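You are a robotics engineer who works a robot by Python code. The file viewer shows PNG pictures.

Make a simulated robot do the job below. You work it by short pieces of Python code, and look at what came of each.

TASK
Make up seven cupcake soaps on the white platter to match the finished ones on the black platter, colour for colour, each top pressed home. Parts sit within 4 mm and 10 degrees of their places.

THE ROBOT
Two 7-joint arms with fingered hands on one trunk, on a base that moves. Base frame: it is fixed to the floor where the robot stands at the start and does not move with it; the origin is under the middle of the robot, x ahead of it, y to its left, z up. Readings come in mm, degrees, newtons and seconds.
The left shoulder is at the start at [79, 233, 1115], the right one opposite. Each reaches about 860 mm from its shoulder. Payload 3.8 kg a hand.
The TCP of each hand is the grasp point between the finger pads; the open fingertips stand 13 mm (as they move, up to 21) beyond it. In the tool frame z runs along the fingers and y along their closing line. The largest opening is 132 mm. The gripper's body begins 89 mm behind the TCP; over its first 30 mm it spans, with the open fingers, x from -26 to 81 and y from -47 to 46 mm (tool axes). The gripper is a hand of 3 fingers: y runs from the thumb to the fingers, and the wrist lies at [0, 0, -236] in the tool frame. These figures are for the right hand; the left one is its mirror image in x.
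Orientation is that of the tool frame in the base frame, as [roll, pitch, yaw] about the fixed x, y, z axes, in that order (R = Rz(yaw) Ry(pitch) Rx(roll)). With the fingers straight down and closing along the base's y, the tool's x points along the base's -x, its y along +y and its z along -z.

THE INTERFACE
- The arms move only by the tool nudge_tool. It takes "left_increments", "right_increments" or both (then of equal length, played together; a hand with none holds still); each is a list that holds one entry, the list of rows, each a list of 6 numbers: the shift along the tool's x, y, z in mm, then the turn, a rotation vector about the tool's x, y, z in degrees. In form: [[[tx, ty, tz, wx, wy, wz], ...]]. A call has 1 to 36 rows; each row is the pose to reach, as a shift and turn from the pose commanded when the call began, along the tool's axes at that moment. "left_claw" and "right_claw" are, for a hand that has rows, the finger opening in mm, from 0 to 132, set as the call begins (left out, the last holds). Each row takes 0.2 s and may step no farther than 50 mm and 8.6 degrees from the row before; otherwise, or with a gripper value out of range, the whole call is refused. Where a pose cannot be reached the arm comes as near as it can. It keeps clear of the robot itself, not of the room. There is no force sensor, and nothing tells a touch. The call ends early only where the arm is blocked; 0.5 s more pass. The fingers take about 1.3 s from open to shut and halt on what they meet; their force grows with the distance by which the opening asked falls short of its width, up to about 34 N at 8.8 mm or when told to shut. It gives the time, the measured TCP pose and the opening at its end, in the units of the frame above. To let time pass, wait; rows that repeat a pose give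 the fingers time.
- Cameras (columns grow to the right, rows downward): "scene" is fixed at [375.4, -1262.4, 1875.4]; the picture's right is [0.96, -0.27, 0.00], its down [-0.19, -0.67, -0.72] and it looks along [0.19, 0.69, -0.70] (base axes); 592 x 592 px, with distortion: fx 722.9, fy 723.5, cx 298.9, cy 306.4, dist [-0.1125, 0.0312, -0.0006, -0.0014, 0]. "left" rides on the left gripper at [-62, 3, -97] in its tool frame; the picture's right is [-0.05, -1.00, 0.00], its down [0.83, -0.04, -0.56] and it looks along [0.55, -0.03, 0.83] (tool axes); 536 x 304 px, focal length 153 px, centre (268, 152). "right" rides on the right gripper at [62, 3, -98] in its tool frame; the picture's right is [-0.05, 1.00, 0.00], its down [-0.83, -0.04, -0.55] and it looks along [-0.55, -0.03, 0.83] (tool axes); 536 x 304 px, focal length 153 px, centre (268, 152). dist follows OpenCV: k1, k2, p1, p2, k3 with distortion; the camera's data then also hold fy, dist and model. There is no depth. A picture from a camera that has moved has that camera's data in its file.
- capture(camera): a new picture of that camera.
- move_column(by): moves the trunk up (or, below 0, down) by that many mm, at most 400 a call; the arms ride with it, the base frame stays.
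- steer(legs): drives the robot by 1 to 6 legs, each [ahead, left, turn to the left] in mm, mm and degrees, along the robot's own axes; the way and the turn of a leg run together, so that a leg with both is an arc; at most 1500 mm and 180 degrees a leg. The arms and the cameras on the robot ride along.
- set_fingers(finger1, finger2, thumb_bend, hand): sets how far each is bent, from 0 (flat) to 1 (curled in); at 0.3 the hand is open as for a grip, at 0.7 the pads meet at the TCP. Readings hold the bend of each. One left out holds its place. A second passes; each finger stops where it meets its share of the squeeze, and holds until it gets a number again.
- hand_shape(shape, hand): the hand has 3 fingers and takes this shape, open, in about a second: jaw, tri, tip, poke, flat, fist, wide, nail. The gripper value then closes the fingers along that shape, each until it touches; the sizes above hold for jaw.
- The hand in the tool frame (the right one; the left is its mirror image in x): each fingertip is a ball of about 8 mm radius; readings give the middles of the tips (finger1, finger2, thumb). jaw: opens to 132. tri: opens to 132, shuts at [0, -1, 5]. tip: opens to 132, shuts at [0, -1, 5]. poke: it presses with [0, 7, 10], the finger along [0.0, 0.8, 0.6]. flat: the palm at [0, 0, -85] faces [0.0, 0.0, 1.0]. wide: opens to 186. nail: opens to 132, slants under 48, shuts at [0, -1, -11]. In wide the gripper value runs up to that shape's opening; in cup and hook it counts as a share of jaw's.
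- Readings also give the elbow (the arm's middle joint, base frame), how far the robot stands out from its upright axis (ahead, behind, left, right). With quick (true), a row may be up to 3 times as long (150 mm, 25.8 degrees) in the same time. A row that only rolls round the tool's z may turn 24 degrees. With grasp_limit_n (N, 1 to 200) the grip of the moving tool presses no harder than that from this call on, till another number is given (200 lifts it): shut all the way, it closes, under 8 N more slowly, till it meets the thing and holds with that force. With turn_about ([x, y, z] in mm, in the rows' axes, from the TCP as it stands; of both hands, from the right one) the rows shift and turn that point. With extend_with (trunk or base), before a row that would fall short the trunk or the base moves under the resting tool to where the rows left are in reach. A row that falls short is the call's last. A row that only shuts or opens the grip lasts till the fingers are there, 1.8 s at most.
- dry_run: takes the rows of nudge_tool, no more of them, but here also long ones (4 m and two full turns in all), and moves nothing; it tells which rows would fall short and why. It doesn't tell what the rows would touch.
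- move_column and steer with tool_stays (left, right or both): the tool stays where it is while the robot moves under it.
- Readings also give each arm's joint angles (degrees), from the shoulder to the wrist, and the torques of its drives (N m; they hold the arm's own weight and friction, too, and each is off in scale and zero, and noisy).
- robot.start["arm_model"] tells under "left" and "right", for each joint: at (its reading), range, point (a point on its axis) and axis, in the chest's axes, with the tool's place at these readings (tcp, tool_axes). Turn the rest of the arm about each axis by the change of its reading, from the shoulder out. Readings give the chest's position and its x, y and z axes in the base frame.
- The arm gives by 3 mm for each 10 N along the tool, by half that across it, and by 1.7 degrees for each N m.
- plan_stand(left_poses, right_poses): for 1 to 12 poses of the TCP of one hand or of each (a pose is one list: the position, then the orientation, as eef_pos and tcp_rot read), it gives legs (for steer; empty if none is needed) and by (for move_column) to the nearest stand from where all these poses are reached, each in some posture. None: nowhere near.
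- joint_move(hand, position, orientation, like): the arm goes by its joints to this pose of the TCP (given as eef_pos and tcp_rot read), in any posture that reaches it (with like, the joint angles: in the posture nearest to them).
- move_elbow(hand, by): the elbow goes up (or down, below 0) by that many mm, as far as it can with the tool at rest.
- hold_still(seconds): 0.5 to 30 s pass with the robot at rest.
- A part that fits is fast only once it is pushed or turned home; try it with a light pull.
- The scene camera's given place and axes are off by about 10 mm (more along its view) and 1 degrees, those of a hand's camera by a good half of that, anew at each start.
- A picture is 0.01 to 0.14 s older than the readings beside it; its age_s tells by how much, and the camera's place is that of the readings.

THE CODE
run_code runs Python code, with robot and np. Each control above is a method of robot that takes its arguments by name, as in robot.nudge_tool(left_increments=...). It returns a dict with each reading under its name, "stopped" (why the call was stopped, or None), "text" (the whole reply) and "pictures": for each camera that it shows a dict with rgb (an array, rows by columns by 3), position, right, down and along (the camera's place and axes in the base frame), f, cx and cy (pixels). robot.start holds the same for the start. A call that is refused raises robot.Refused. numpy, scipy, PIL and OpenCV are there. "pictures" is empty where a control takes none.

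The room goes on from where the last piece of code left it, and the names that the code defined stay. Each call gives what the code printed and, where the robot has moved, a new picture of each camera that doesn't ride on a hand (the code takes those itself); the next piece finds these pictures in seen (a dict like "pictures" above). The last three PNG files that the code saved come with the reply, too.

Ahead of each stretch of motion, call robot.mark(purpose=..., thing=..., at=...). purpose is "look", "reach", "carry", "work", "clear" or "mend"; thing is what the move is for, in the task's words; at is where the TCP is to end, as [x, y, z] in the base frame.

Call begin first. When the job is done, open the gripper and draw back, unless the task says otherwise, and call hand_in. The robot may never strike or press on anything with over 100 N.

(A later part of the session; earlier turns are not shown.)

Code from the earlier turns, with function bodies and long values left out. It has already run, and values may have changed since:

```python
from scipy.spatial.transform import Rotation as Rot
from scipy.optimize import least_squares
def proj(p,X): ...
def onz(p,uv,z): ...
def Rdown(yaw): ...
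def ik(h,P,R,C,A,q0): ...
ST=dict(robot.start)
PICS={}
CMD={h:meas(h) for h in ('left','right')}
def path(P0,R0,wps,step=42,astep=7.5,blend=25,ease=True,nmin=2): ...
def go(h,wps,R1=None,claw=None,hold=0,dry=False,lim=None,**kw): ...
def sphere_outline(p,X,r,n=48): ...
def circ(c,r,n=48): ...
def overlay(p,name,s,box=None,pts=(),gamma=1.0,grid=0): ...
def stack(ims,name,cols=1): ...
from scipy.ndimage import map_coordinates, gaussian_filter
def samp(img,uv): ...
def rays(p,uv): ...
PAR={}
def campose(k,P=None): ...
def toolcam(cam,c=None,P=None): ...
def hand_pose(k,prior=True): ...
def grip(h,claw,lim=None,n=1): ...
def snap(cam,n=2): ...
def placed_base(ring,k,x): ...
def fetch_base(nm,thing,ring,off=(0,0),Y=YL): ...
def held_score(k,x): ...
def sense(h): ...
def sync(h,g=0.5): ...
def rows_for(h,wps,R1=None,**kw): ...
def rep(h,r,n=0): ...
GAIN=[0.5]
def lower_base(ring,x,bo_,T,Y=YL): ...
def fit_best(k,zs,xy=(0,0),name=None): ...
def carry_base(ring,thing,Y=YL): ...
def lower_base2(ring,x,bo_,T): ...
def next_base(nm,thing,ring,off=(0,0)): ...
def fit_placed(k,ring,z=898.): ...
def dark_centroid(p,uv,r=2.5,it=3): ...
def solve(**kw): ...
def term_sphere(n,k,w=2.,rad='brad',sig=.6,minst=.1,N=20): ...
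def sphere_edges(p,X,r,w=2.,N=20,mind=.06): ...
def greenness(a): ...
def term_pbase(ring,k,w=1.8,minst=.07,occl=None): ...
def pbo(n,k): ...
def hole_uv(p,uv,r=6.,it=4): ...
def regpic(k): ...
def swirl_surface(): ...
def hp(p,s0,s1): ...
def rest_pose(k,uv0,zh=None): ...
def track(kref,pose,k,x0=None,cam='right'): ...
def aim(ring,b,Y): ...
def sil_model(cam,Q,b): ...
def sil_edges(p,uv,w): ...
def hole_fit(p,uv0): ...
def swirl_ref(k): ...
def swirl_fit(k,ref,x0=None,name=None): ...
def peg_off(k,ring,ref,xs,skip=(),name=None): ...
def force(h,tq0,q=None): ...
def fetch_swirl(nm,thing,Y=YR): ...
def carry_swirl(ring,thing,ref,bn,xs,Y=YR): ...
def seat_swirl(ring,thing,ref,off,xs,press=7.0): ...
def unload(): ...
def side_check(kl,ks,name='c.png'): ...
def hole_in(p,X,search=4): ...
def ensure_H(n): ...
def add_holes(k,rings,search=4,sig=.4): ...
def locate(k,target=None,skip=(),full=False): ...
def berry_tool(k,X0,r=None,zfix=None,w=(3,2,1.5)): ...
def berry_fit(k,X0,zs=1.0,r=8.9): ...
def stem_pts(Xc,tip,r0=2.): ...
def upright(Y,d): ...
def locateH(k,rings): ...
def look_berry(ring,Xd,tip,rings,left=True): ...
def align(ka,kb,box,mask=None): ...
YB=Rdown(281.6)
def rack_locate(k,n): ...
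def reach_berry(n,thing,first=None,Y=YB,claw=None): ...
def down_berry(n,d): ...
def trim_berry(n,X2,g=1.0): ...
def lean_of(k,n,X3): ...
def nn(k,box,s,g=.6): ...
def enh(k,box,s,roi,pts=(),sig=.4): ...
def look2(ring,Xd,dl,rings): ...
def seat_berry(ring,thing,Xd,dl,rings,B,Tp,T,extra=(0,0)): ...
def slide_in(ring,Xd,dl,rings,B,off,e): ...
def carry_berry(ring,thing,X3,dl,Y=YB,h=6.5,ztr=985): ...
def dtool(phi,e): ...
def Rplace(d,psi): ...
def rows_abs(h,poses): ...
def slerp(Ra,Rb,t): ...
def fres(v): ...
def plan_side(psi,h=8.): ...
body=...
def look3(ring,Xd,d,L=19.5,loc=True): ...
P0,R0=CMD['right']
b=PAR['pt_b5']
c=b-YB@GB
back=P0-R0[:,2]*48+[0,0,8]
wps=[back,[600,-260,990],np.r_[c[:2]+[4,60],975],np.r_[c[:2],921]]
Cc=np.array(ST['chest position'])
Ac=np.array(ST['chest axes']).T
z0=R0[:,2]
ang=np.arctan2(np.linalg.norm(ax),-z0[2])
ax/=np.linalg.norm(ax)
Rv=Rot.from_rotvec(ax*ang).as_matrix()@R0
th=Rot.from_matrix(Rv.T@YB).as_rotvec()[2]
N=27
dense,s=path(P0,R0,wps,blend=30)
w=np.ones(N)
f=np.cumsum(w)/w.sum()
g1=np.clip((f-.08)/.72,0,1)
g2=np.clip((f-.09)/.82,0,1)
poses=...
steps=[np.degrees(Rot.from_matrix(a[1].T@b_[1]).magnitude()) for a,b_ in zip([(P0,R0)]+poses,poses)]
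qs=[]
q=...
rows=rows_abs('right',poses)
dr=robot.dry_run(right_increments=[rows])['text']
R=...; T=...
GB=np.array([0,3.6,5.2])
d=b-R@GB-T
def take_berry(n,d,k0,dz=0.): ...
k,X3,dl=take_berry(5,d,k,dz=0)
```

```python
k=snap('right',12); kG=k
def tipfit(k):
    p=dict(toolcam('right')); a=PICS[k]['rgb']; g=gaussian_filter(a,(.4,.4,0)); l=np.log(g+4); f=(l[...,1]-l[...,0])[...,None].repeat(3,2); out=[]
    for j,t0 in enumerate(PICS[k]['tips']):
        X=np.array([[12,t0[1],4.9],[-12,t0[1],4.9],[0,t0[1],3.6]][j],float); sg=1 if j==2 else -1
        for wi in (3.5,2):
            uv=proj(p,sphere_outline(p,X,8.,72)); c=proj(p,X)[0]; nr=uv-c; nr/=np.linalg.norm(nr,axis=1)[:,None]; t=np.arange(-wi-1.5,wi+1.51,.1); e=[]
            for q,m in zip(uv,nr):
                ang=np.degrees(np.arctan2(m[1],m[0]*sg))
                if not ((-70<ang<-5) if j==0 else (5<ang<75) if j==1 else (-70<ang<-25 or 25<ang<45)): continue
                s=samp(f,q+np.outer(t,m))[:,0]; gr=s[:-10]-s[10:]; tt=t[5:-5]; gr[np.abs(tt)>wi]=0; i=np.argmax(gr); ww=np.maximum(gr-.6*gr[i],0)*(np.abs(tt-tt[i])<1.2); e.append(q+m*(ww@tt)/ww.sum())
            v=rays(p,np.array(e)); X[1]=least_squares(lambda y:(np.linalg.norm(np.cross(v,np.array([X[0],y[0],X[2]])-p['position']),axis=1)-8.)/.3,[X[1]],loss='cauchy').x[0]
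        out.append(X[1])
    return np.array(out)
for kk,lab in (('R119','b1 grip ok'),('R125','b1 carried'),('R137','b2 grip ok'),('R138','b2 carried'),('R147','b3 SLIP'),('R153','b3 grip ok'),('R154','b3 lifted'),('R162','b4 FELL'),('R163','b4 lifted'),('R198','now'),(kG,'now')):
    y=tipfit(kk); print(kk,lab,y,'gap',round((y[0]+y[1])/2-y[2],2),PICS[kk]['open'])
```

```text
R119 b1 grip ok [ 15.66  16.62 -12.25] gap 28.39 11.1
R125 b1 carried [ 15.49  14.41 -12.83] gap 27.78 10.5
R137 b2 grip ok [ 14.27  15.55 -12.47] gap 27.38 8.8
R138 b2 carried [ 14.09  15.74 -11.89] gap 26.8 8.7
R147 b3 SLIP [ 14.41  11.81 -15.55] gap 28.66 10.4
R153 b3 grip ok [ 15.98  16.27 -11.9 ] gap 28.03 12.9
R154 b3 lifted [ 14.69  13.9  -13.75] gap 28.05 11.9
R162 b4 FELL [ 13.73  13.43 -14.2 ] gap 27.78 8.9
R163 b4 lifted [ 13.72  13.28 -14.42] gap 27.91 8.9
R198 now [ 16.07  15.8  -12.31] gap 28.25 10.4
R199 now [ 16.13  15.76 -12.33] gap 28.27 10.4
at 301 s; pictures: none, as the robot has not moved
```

```python
H=PAR['pt_H_rc']
go('right',[[560,-688,950],[567,-550,988],[595,-60,988],H+[3,0,32]],YB,dry=True)
RG=['rSE']
X3=carry_berry('rc','red berry for the orange and purple cupcake',X3,dl,h=6.5,ztr=988)
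print(ST['right_elbow'])
assert ST['right_opening']>6
kd,kl,Xd,B,Tp,T=look2('rc',X3,dl,RG)
```

```text
18 every row is in reach
right fingertips at the last pose, as now bent (base frame): [[589.0, -49.0, 955.0], [584.0, -25.0, 955.0], [613.0, -31.0, 956.0]]
t=302.2 n=3 stop=None P=[ 561.   -686.7   919.09] err=[0.71 2.04 1.63] rerr=[-0.11, -0.0, -0.14] open=9.2 q=[66.7, 126.5, -71.0, 92.2, -59.2, 69.1, -14.4] trunk=79.0
lifted [0.69 2.45 5.76] 9.068802216294511
t=306.1 n=18 stop=None P=[596.9  -32.08 960.25] err=[ 0.95  1.06 -1.51] rerr=[-0.1, 0.06, 0.06] open=0.1 q=[113.1, 37.5, -65.9, 81.6, -86.6, 99.6, 72.6] trunk=79.0
[540.1, -321.7, 1146.9]
Traceback (most recent call last):
  File "code134", line 6, in <module>
    assert ST['right_opening']>6
           ^^^^^^^^^^^^^^^^^^^^^
AssertionError
at 306 s; pictures: scene, c.png
```

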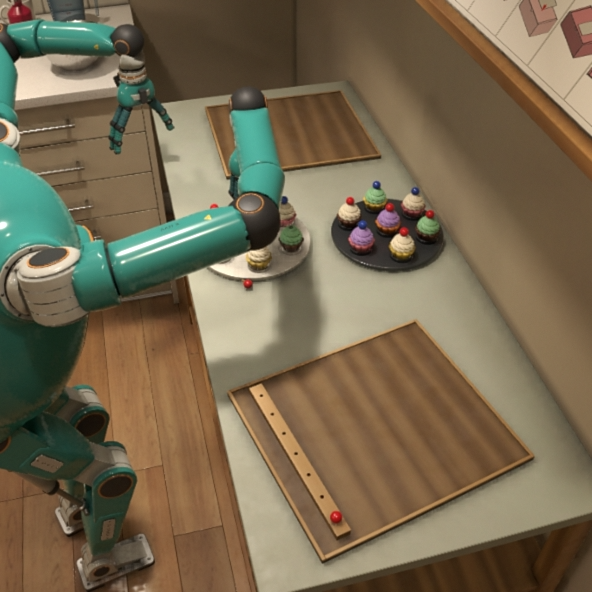

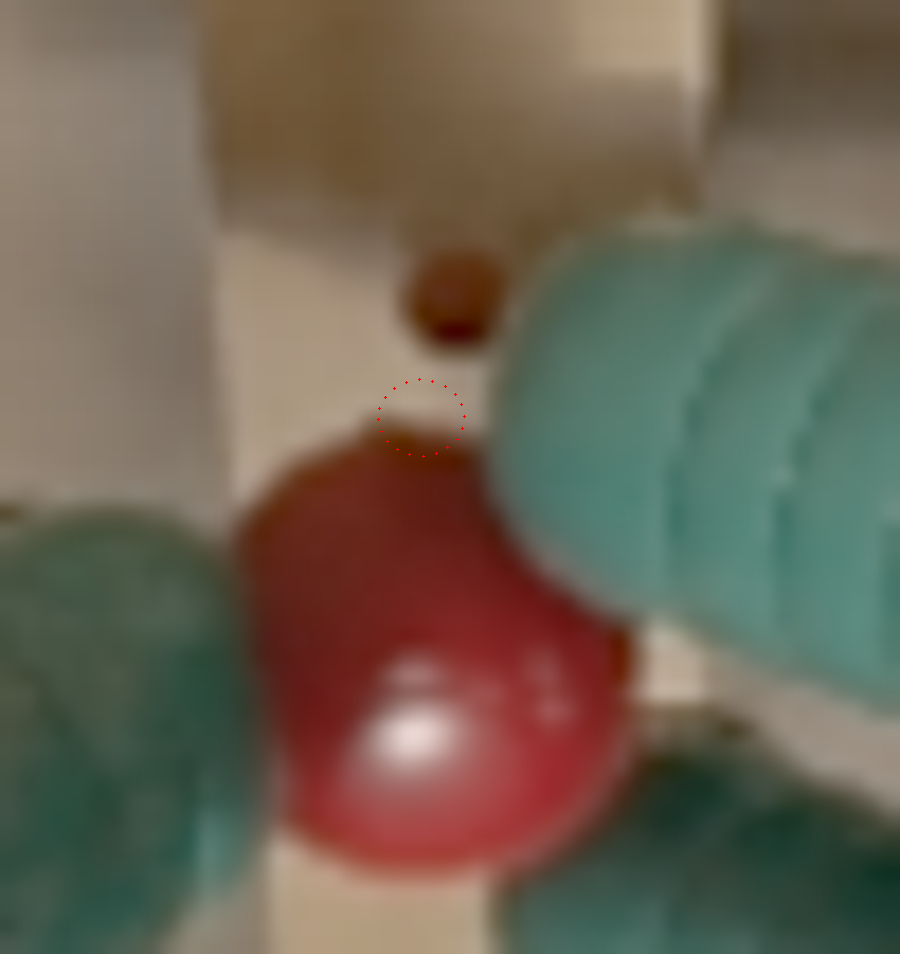

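```python
ks=snap('scene',24); kr=snap('right',8); kl=snap('left',12)
for kk in ('R154','R163','R199','R200'): print(kk,PICS[kk]['tips'].tolist(),PICS[kk]['open'])
stack([overlay(PICS[q],None,5,(170,110,370,230),gamma=.6) for q in ('R154','R163','R199','R200')],'a.png',2)
overlay(PICS[ks],'b.png',16,(220,240,280,300),gamma=.8)
overlay(PICS[kr],'c.png',3,gamma=.7);
```

```text
R154 [[11.4, 12.9, 6.3], [-11.4, 13.1, 4.0], [-0.1, -13.2, 3.0]] 11.9
R163 [[12.2, 10.8, 5.3], [-12.5, 11.8, 5.3], [-0.2, -14.0, 4.4]] 8.9
R199 [[12.6, 13.7, 4.8], [-11.4, 13.7, 5.4], [1.0, -12.8, 4.4]] 10.4
R200 [[11.6, 12.7, 4.7], [-12.2, 11.8, 4.2], [0.8, -10.9, 2.9]] 9.2
at 307 s; pictures: a.png, b.png, c.png
```

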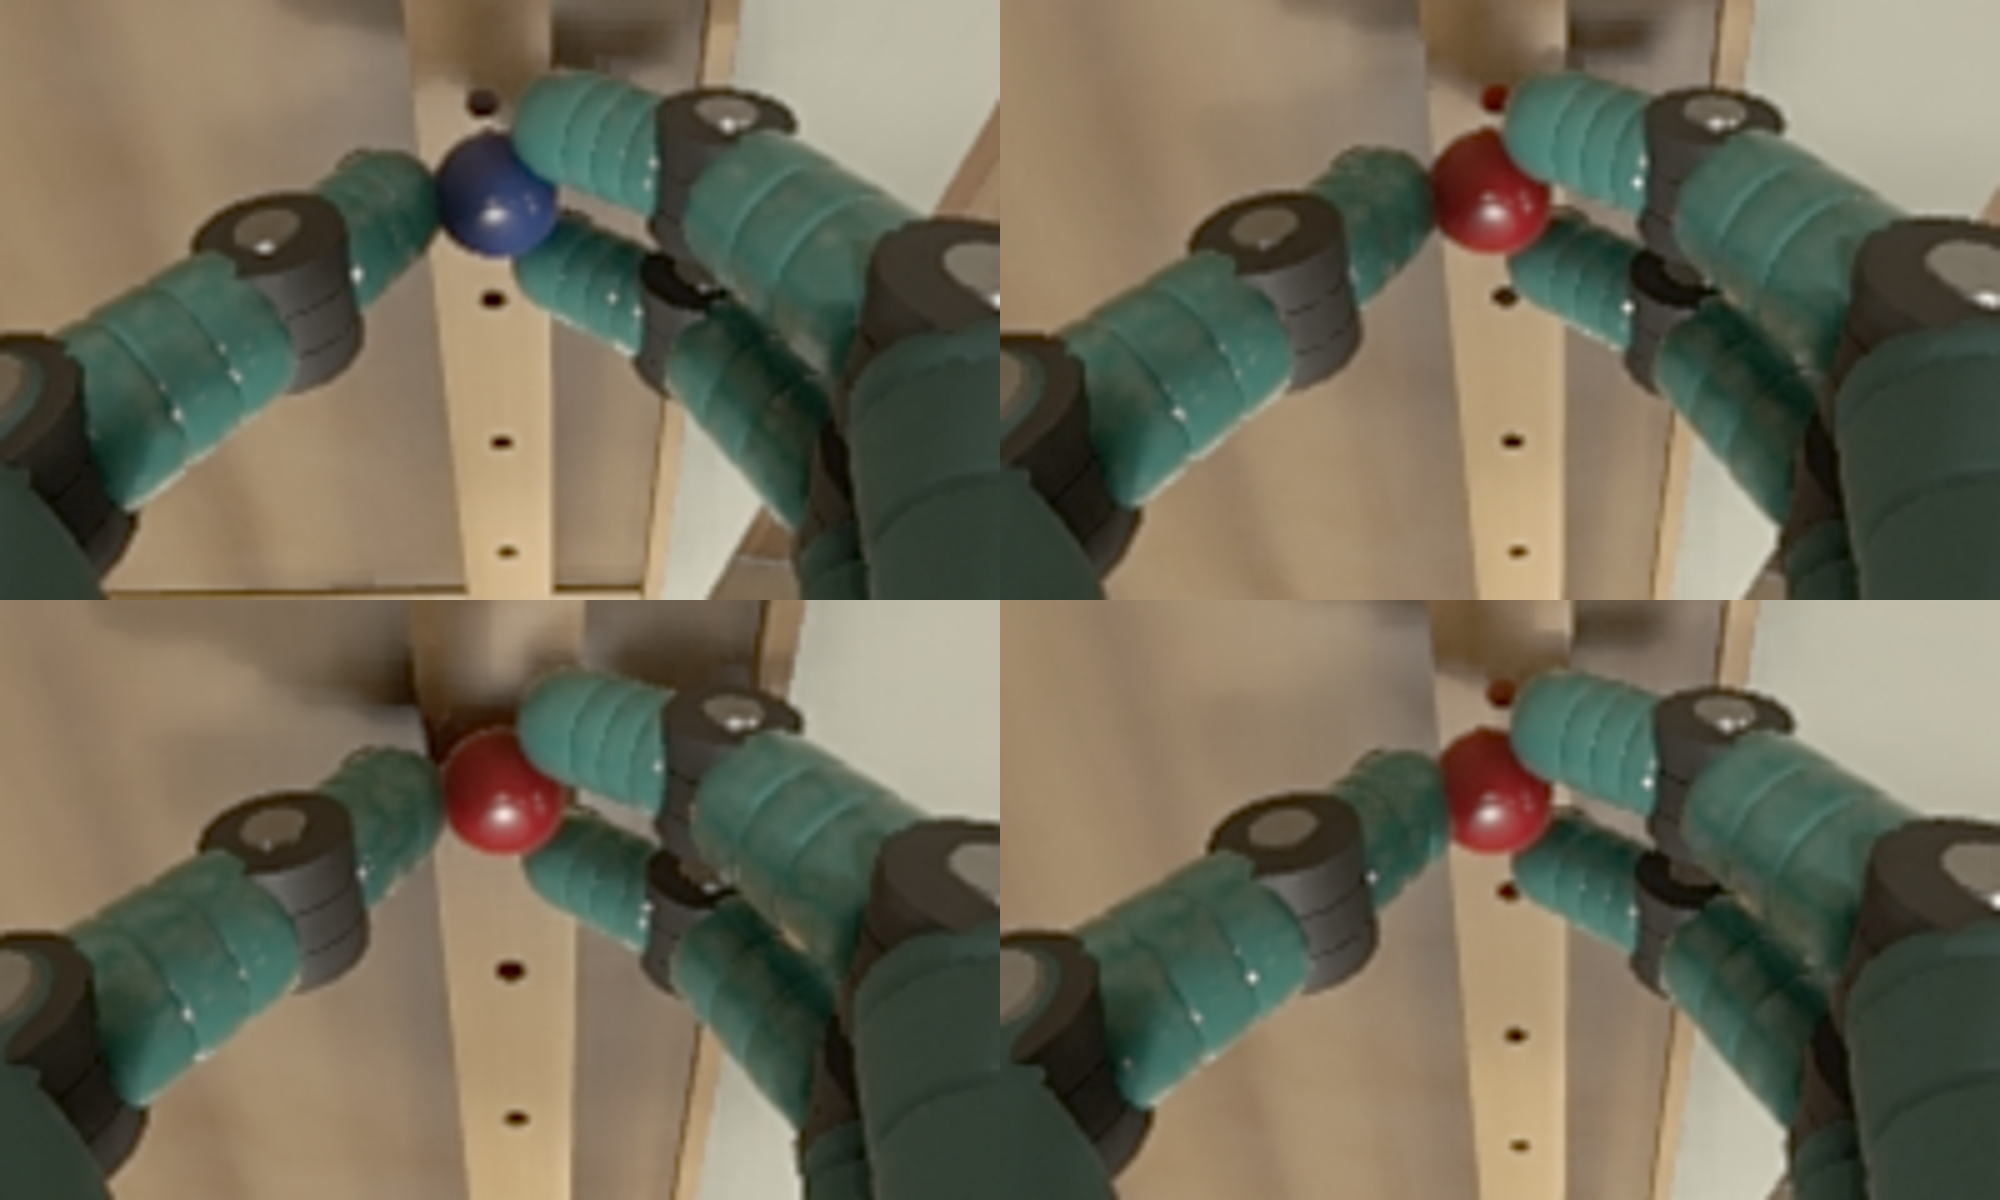

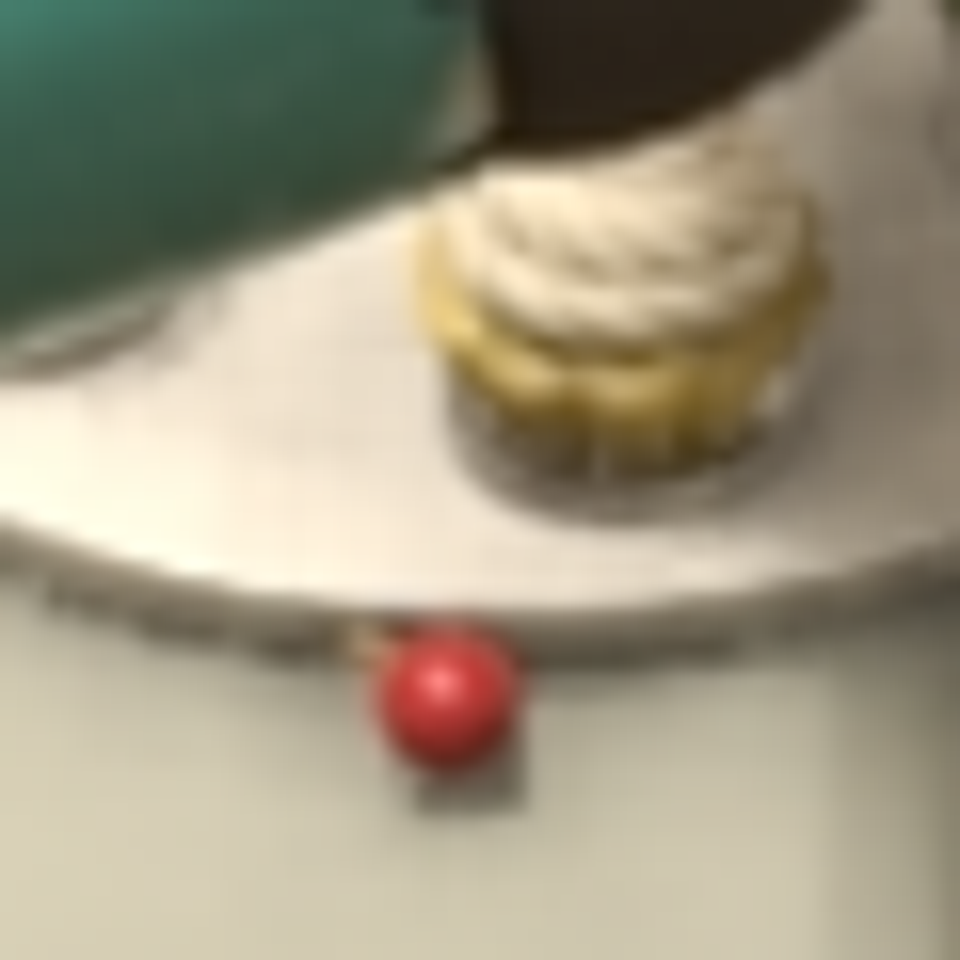

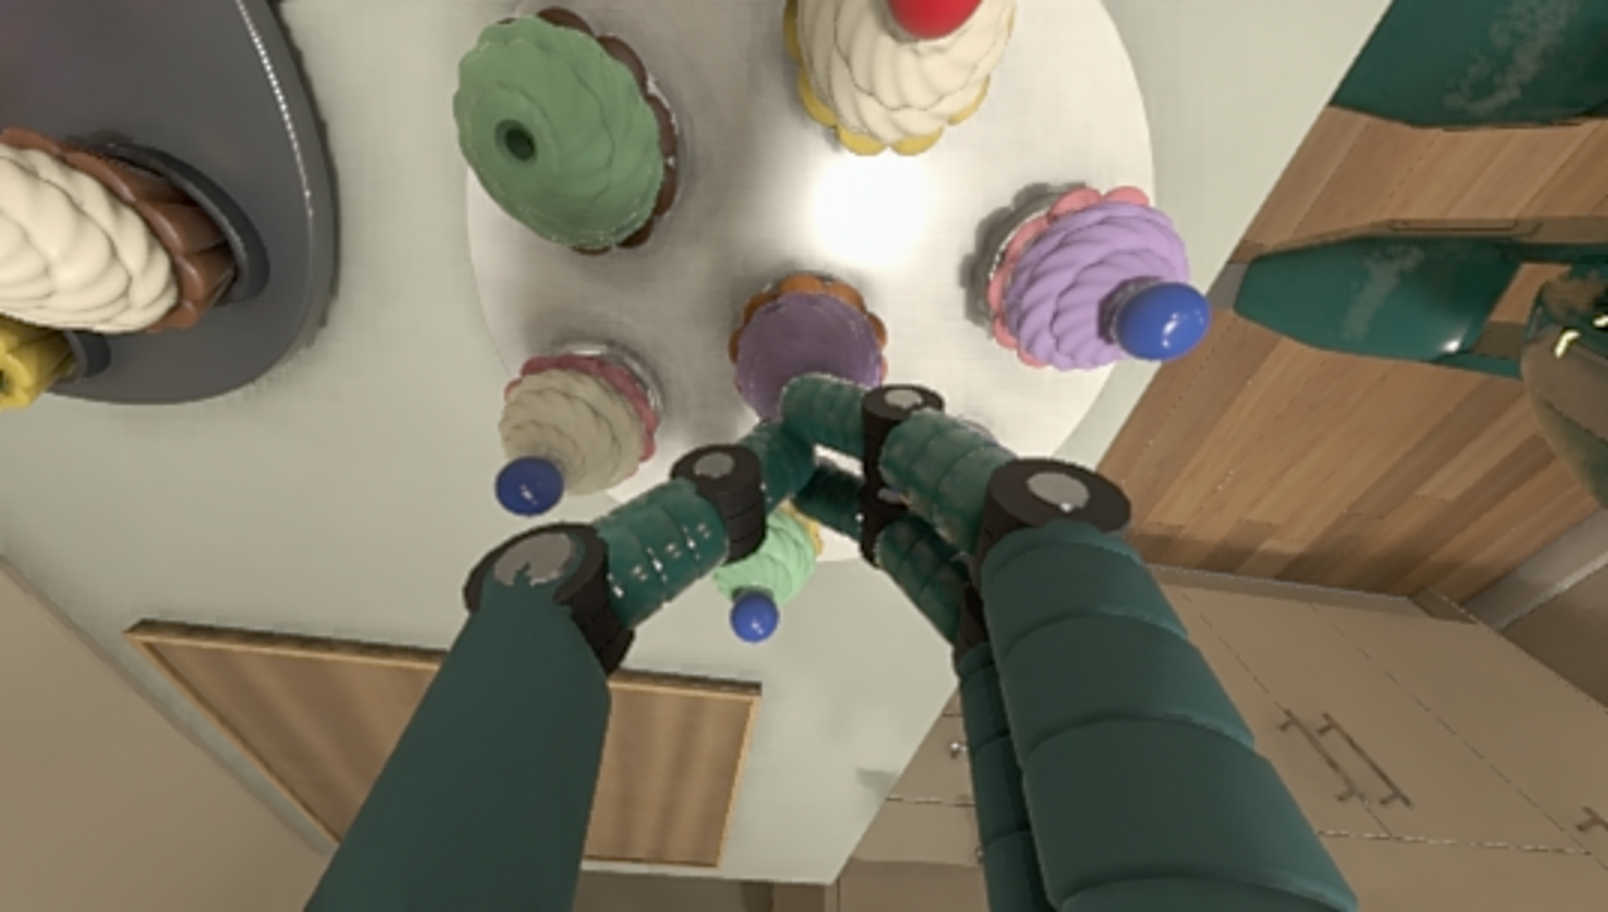

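```python
S_=campose(ks); Bf=onz(S_,[247.5,282.9],870.3)
for it in range(2):
    uv,e=sphere_edges(S_,Bf,8.9,2,24); c2=proj(S_,Bf)[0]; rr=np.mean(np.linalg.norm(uv-uv.mean(0),axis=1))
    x=least_squares(lambda x:np.linalg.norm(e-x[:2],axis=1)-x[2],np.r_[c2,rr],loss='soft_l1',f_scale=.2).x; Bf=onz(S_,x[:2],870.3)
print(x,Bf); v=Bf[:2]-PAR['plat'][:2]; print('from centre',np.linalg.norm(v),'rim',PAR['plr'][0],'normal az',np.degrees(np.arctan2(-v[1],-v[0])))
for dz in (-7,-3.5,0,4):
    t=onz(S_,[241.9,279.6],870.3+dz); w=t-Bf; print('   ',dz,w,np.linalg.norm(w).round(1),np.degrees(np.arctan2(w[1],w[0])).round(1),np.linalg.norm(t[:2]-PAR['plat'][:2]).round(1))
for n in ('rS','rSW'): w=PAR['pt_H_'+n]-Bf; print(n,np.hypot(w[0],w[1]),np.degrees(np.arctan2(w[1],w[0])))
overlay(S_,'a.png',24,(228,266,268,296),[proj(S_,sphere_outline(S_,Bf,8.9,24)),proj(S_,circ(np.r_[PAR['plat'][:2],873.15],124.6,240)),proj(S_,circ(np.r_[PAR['plat'][:2],861.3],124.6,240))],gamma=.8)
print([ (n,PAR[n]) for n in PAR if n.startswith('pt_k')])
```

```text
[247.49 282.91   4.21] [ 553.05 -165.84  870.3 ]
from centre 137.25145623210838 rim 124.63320486225297 normal az 72.73901199447954
    -7 [-7.76 20.63 -7.  ] 23.1 110.6 120.6
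    -3.5 [-8.37 16.78 -3.5 ] 19.1 116.5 124.4
    0 [-8.99 12.93 -0.  ] 15.7 124.8 128.2
    4 [-9.69  8.53  4.  ] 13.5 138.7 132.5
rS 55.0371163624863 52.42742656634648
rSW 101.1388256817733 112.54889056643071
[('pt_kNE', array([964.17, -38.81, 939.04])), ('pt_kNW', array([811.9 , -37.72, 938.78])), ('pt_kS', array([ 886.72, -169.04,  939.04])), ('pt_kSE', array([ 962.32, -127.63,  939.06])), ('pt_kSW', array([ 810.3 , -124.38,  939.26])), ('pt_kc', array([887.39, -81.49, 939.05]))]
at 307 s; pictures: a.png
```

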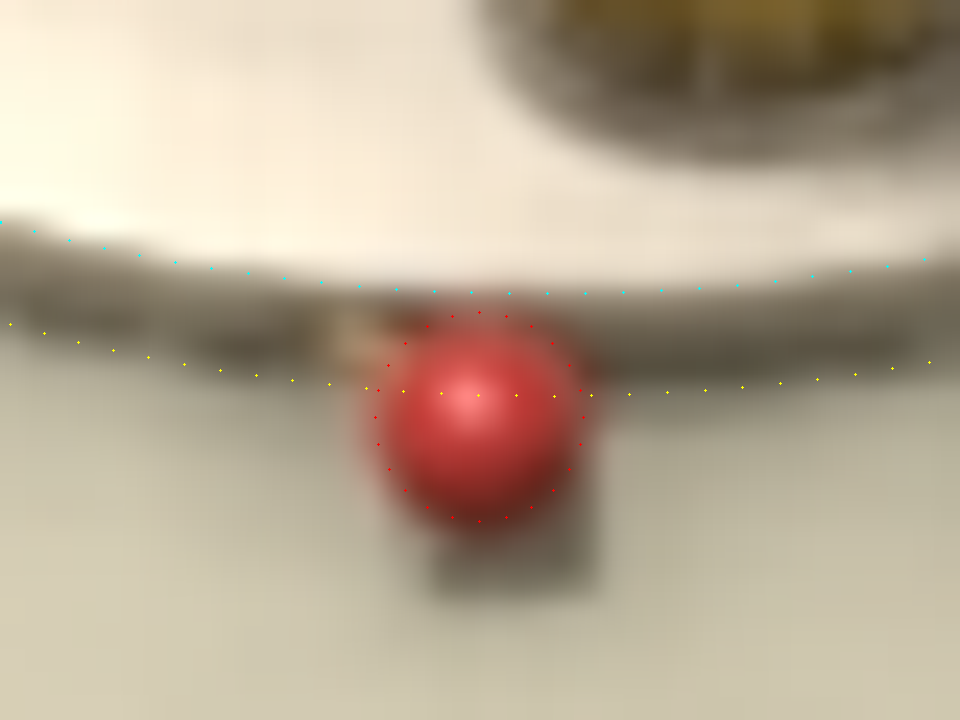

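```python
a=np.radians(253); Yn=Rot.from_rotvec(np.radians(7)*np.array([-np.sin(a),np.cos(a),0])).as_matrix()@Rdown(260.); print(-Yn[:,2])
NEST=np.array([0,2.8,15.]); Pn=Bf-Yn@NEST; print(Pn)
wps=[[588,-62,976],[Pn[0]+2,Pn[1]+12,976],Pn+[-1,-3,26]]
go('right',wps,Yn,blend=22,dry=True)
robot.mark(purpose='mend',thing='red berry that fell by the platter rim',at=list(Pn)); GAIN[0]=.4
go('right',wps,Yn,blend=22,claw=24,turn=(0,.75),step=35)
k=snap('right',12); kF1=k; locateH(k,[]); T,R=hand_pose(k,False); X0=R.T@(Bf-T); X,r,e,pt=berry_fit(k,X0,zs=.5); print(X0,X,r,T+R@X,T-CMD['right'][0])
p=campose(k); c=proj(p,Bf)[0]
overlay(p,'a.png',14,(c[0]-32,c[1]-25,c[0]+32,c[1]+40),[proj(p,sphere_outline(p,Bf,9,24)),proj(p,circ(np.r_[PAR['plat'][:2],873.15],124.6,240))],gamma=.7); print(c)
overlay(p,'b.png',3,gamma=.7);
```

```text
[-0.04 -0.12  0.99]
[ 555.27 -168.08  885.23]
7 every row is in reach
right fingertips at the last pose, as now bent (base frame): [[549.0, -181.0, 906.0], [553.0, -158.0, 909.0], [559.0, -171.0, 909.0]]
t=309.2 n=8 stop=None P=[ 555.94 -170.16  913.34] err=[1.67 0.91 2.11] rerr=[0.13, -0.09, -0.48] open=23.4 q=[96.6, 65.8, -60.2, 118.5, -88.5, 88.5, 100.1] trunk=79.0
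locate R204 [-0.16, -0.42, 0.38] {}
[ 1.28  4.43 42.48] [ 3.95  5.14 42.49] 8.717294428069811 [ 551.87 -168.32  869.95] [1.09 0.33 0.6 ]
[270.03 126.28]
at 309 s; pictures: scene, a.png, b.png
```

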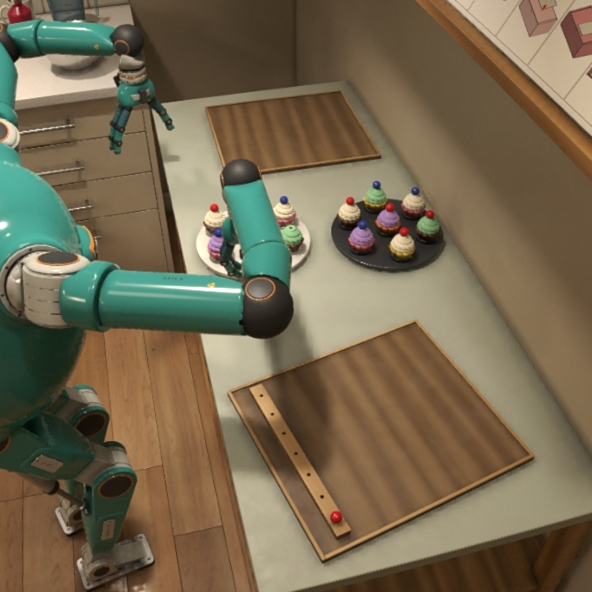

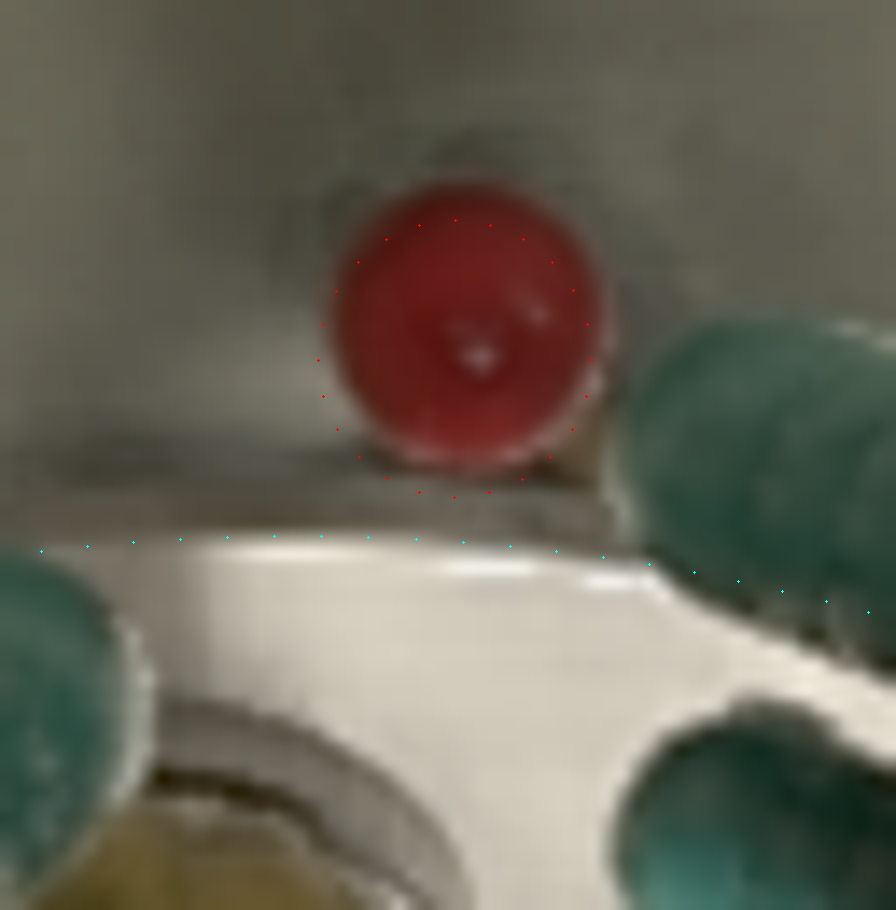

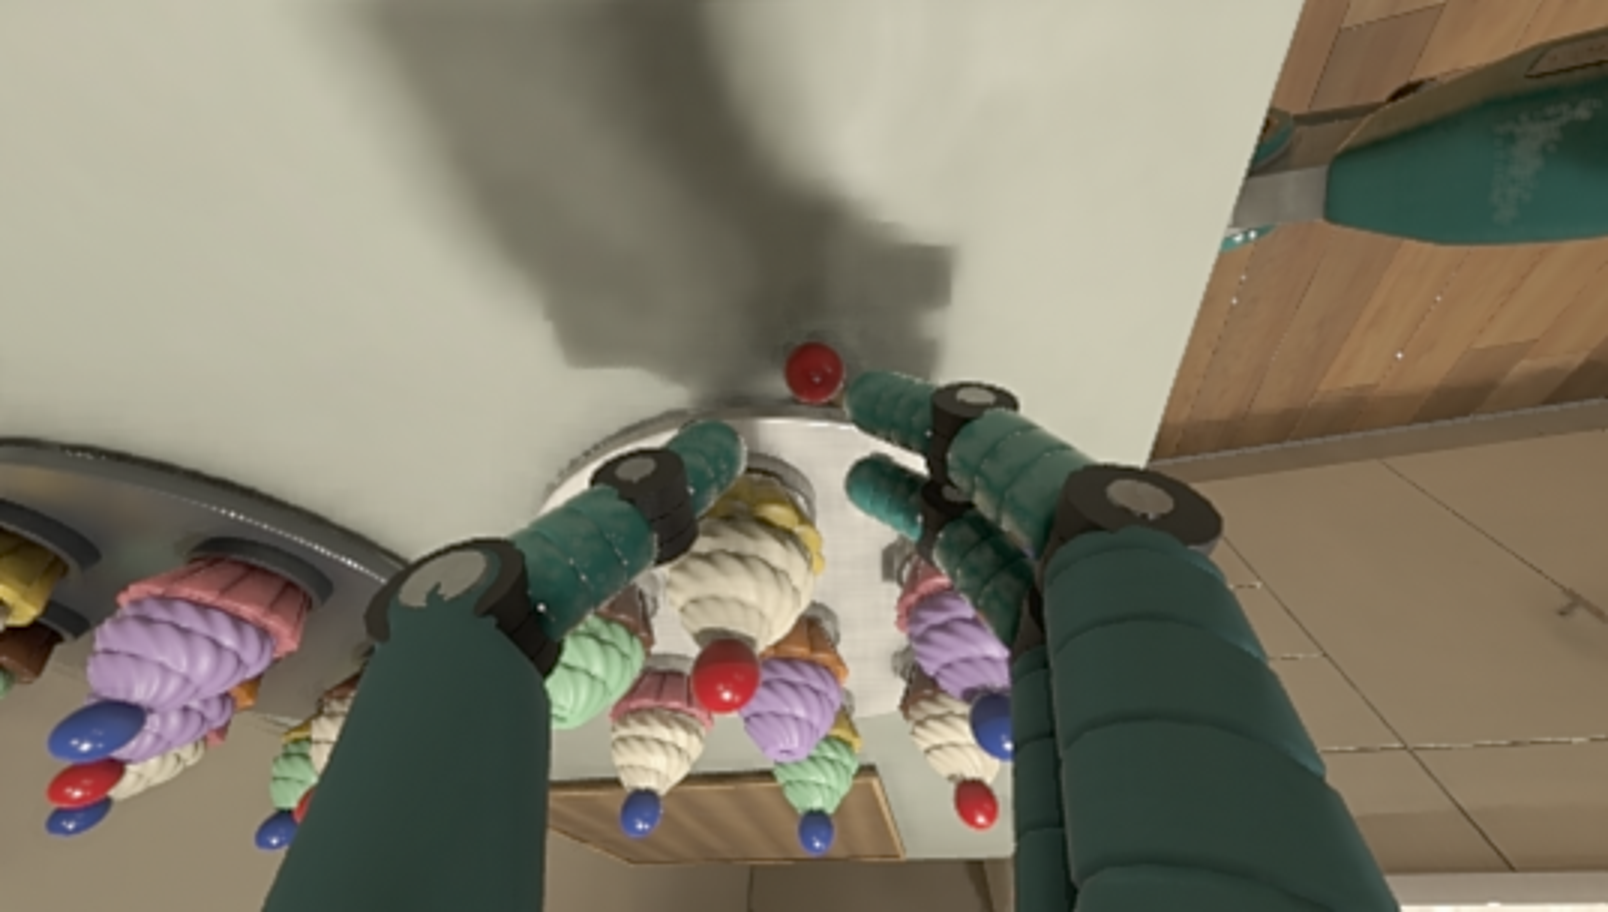

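```python
Bf=np.array([551.85,-168.5,870.3]); d=Bf-R@NEST-T; e=T-CMD['right'][0]; print(d,e)
GAIN[0]=0; P0=CMD['right'][0]; dd=d+.4*e+[0,0,-.8]; tq=np.array(ST['right_joint torques'])
go('right',[P0+[dd[0],dd[1],dd[2]*.45],P0+dd],nmin=5,blend=5,claw=2,lim=12); print('F',force('right',tq),ST['right_fingertips'])
k=snap('right',8); locateH(k,[]); T,R=hand_pose(k,False); X0=R.T@(Bf-T); X,r,e,pt=berry_fit(k,X0,zs=.5); print(X0,X,r,T-CMD['right'][0])
overlay(pt,'a.png',10,(220,105,320,190),[proj(pt,sphere_outline(pt,NEST,8.9,24)),proj(pt,PICS[k]['tips'])],gamma=.6);
```

```text
[ -1.99  -0.39 -27.45] [1.09 0.33 0.6 ]
t=310.7 n=5 stop=None P=[ 555.6  -169.88  886.2 ] err=[2.21 1.08 2.13] rerr=[0.05, -0.18, 0.04] open=0.1 q=[96.2, 66.1, -63.1, 119.6, -90.8, 85.5, 100.8] trunk=79.0
F [-0.35 -0.86  6.31] [[12.0, 5.4, 5.7], [-12.1, 7.8, 6.3], [0.2, -7.5, 4.2]]
locate R205 [-0.06, 0.04, 0.1] {}
[ 1.38  4.33 15.72] [ 4.76  7.47 15.72] 8.9 [2.32 1.15 2.08]
at 311 s; pictures: scene, a.png
```

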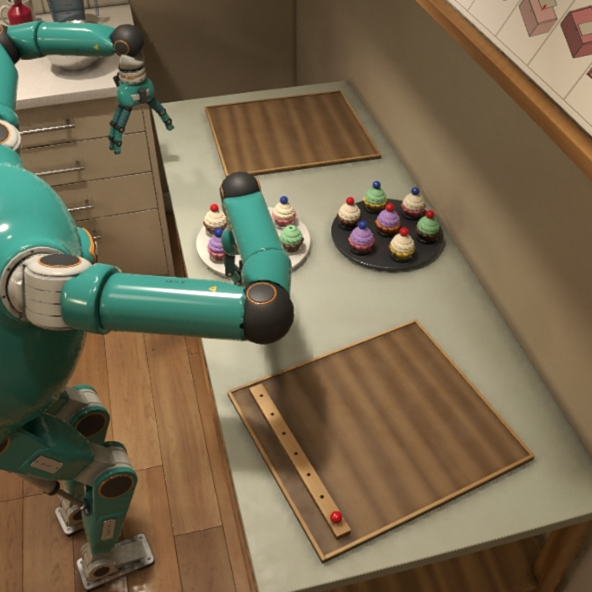

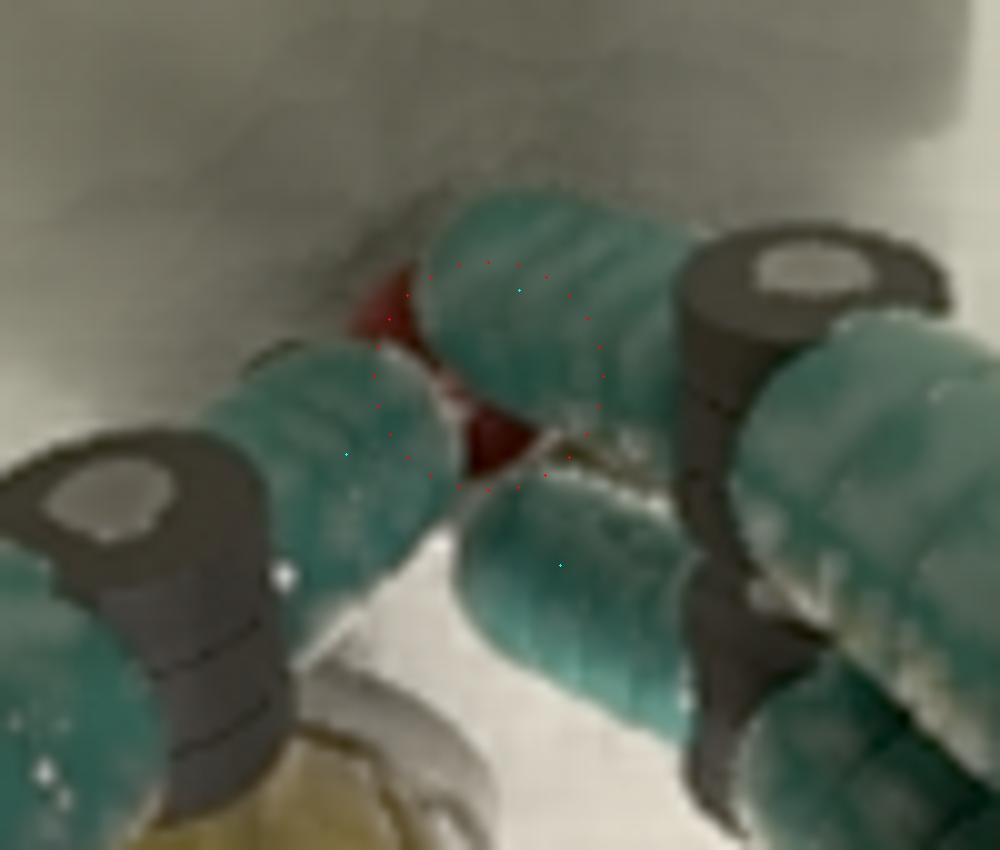

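```python
a=np.radians(208); dv=40*np.array([np.cos(a),np.sin(a),0]); P0=CMD['right'][0]
robot.mark(purpose='mend',thing='slide the fallen red berry clear of the platter',at=list(T+dv)); GAIN[0]=0
go('right',[P0+dv],nmin=7); print('F',force('right',tq),ST['right_fingertips'])
k=snap('right',8); T,R=hand_pose(k,False); print(T-CMD['right'][0])
overlay(dict(pt,rgb=PICS[k]['rgb']),'a.png',10,(220,105,320,190),[proj(pt,sphere_outline(pt,NEST,8.9,24)),proj(pt,PICS[k]['tips'])],gamma=.6);overlay(PICS[k],'b.png',3,gamma=.7);
```

```text
t=312.6 n=7 stop=None P=[ 520.02 -188.18  885.93] err=[1.96 1.57 1.86] rerr=[0.15, -0.25, -0.04] open=0.1 q=[94.5, 70.0, -61.9, 128.5, -90.9, 84.9, 105.8] trunk=79.0
F [2.28 1.49 8.64] [[11.4, 2.1, 3.7], [-12.1, 7.8, 6.3], [-0.6, -7.4, 2.3]]
[1.96 1.57 1.86]
at 313 s; pictures: scene, a.png, b.png
```

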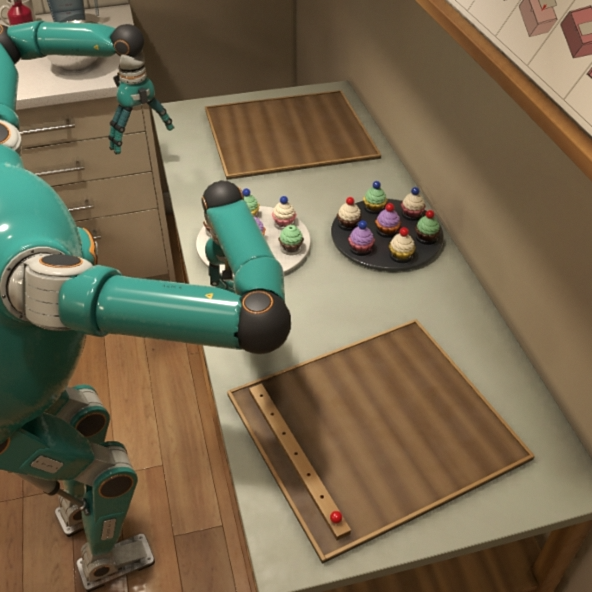

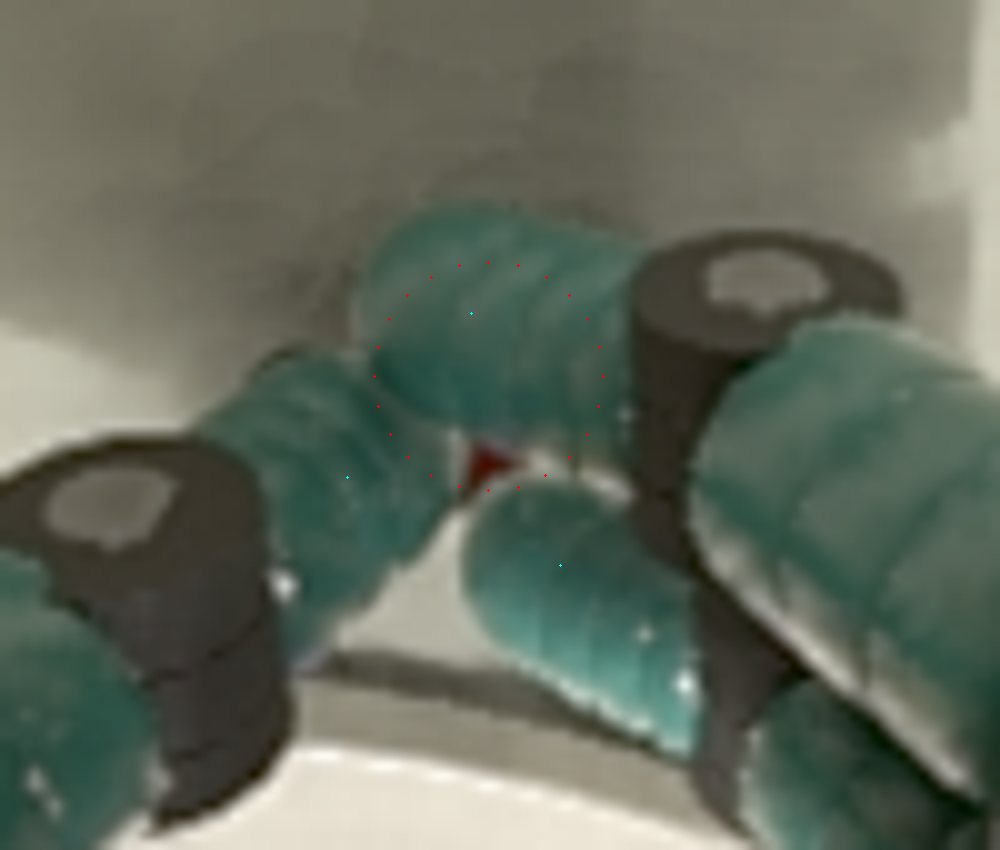

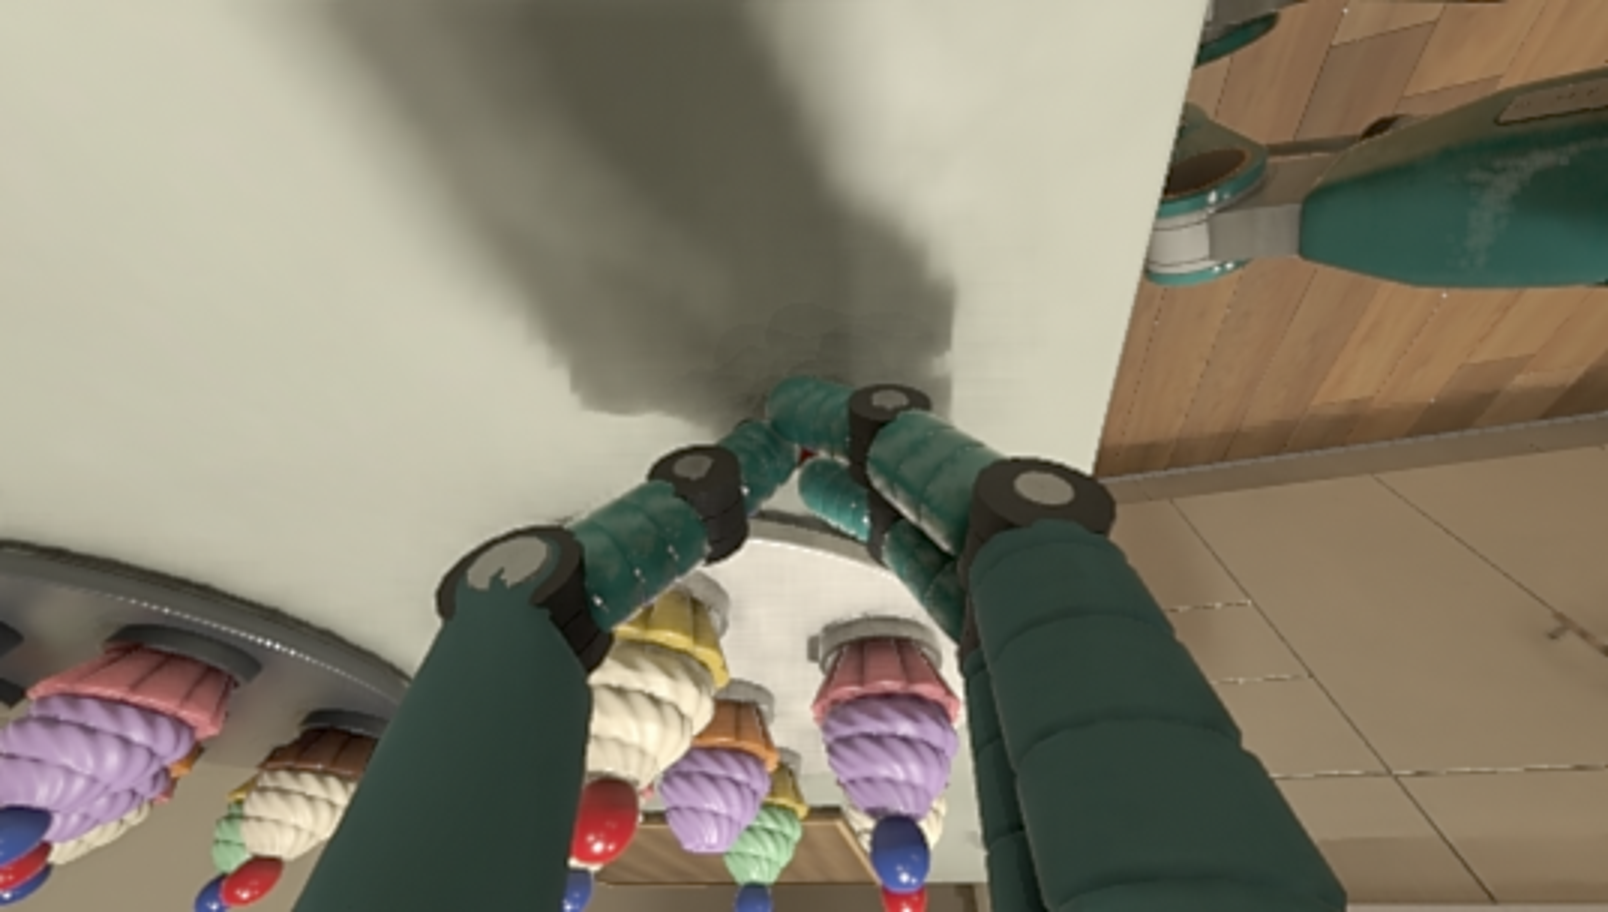

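```python
Bf=T+R@np.array([0,2.,16.]); Bf[2]=870.3; print(Bf)
robot.mark(purpose='mend',thing='fallen red berry, pick it up with its stem clear of the fingers',at=list(Bf+[2,2,4.7]))
go('right',[CMD['right'][0]+[0,0,7]],nmin=2,ease=False)
Yq=Rdown(322.); c=Bf-Yq@np.array([-1,2.8,4.8]); GAIN[0]=.4
go('right',[np.r_[CMD['right'][0][:2],899],np.r_[c[:2],901]],Yq,claw=30,blend=4,turn=(.1,1))
k=snap('right',12); kF1=k; locateH(k,[]); T,R=hand_pose(k,False); X0=R.T@(Bf-T); X,r,e,pt=berry_fit(k,X0,zs=.5); print(X0,X,r,T+R@X,T-CMD['right'][0])
p=campose(k); c=proj(p,Bf)[0]
overlay(pt,'a.png',16,(240,105,300,170),[proj(pt,sphere_outline(pt,X,8.9,24)),proj(pt,[X+19.3*dtool(a,8) for a in (165,180,195,210,225,240)])],gamma=.7)
overlay(p,'b.png',3,gamma=.7);
```

```text
[ 518.79 -185.86  870.3 ]
t=313.5 n=2 stop=None P=[ 519.21 -189.26  890.44] err=[ 1.14  0.48 -0.63] rerr=[-0.24, 0.3, 0.01] open=0.1 q=[94.9, 70.2, -61.5, 128.5, -89.9, 85.5, 105.7] trunk=79.0
t=317.0 n=12 stop=None P=[ 521.74 -183.84  901.26] err=[0.44 0.43 0.26] rerr=[0.09, 0.11, 0.42] open=29.6 q=[97.8, 64.0, -62.5, 122.3, -86.7, 93.7, 43.1] trunk=79.0
locate R207 [0.93, -0.85, 0.64] {}
[-1.41  2.25 29.9 ] [ 0.31  1.18 29.92] 8.765935600675 [ 520.8  -186.06  870.28] [-0.11 -0.85 -0.91]
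at 317 s; pictures: scene, a.png, b.png
```

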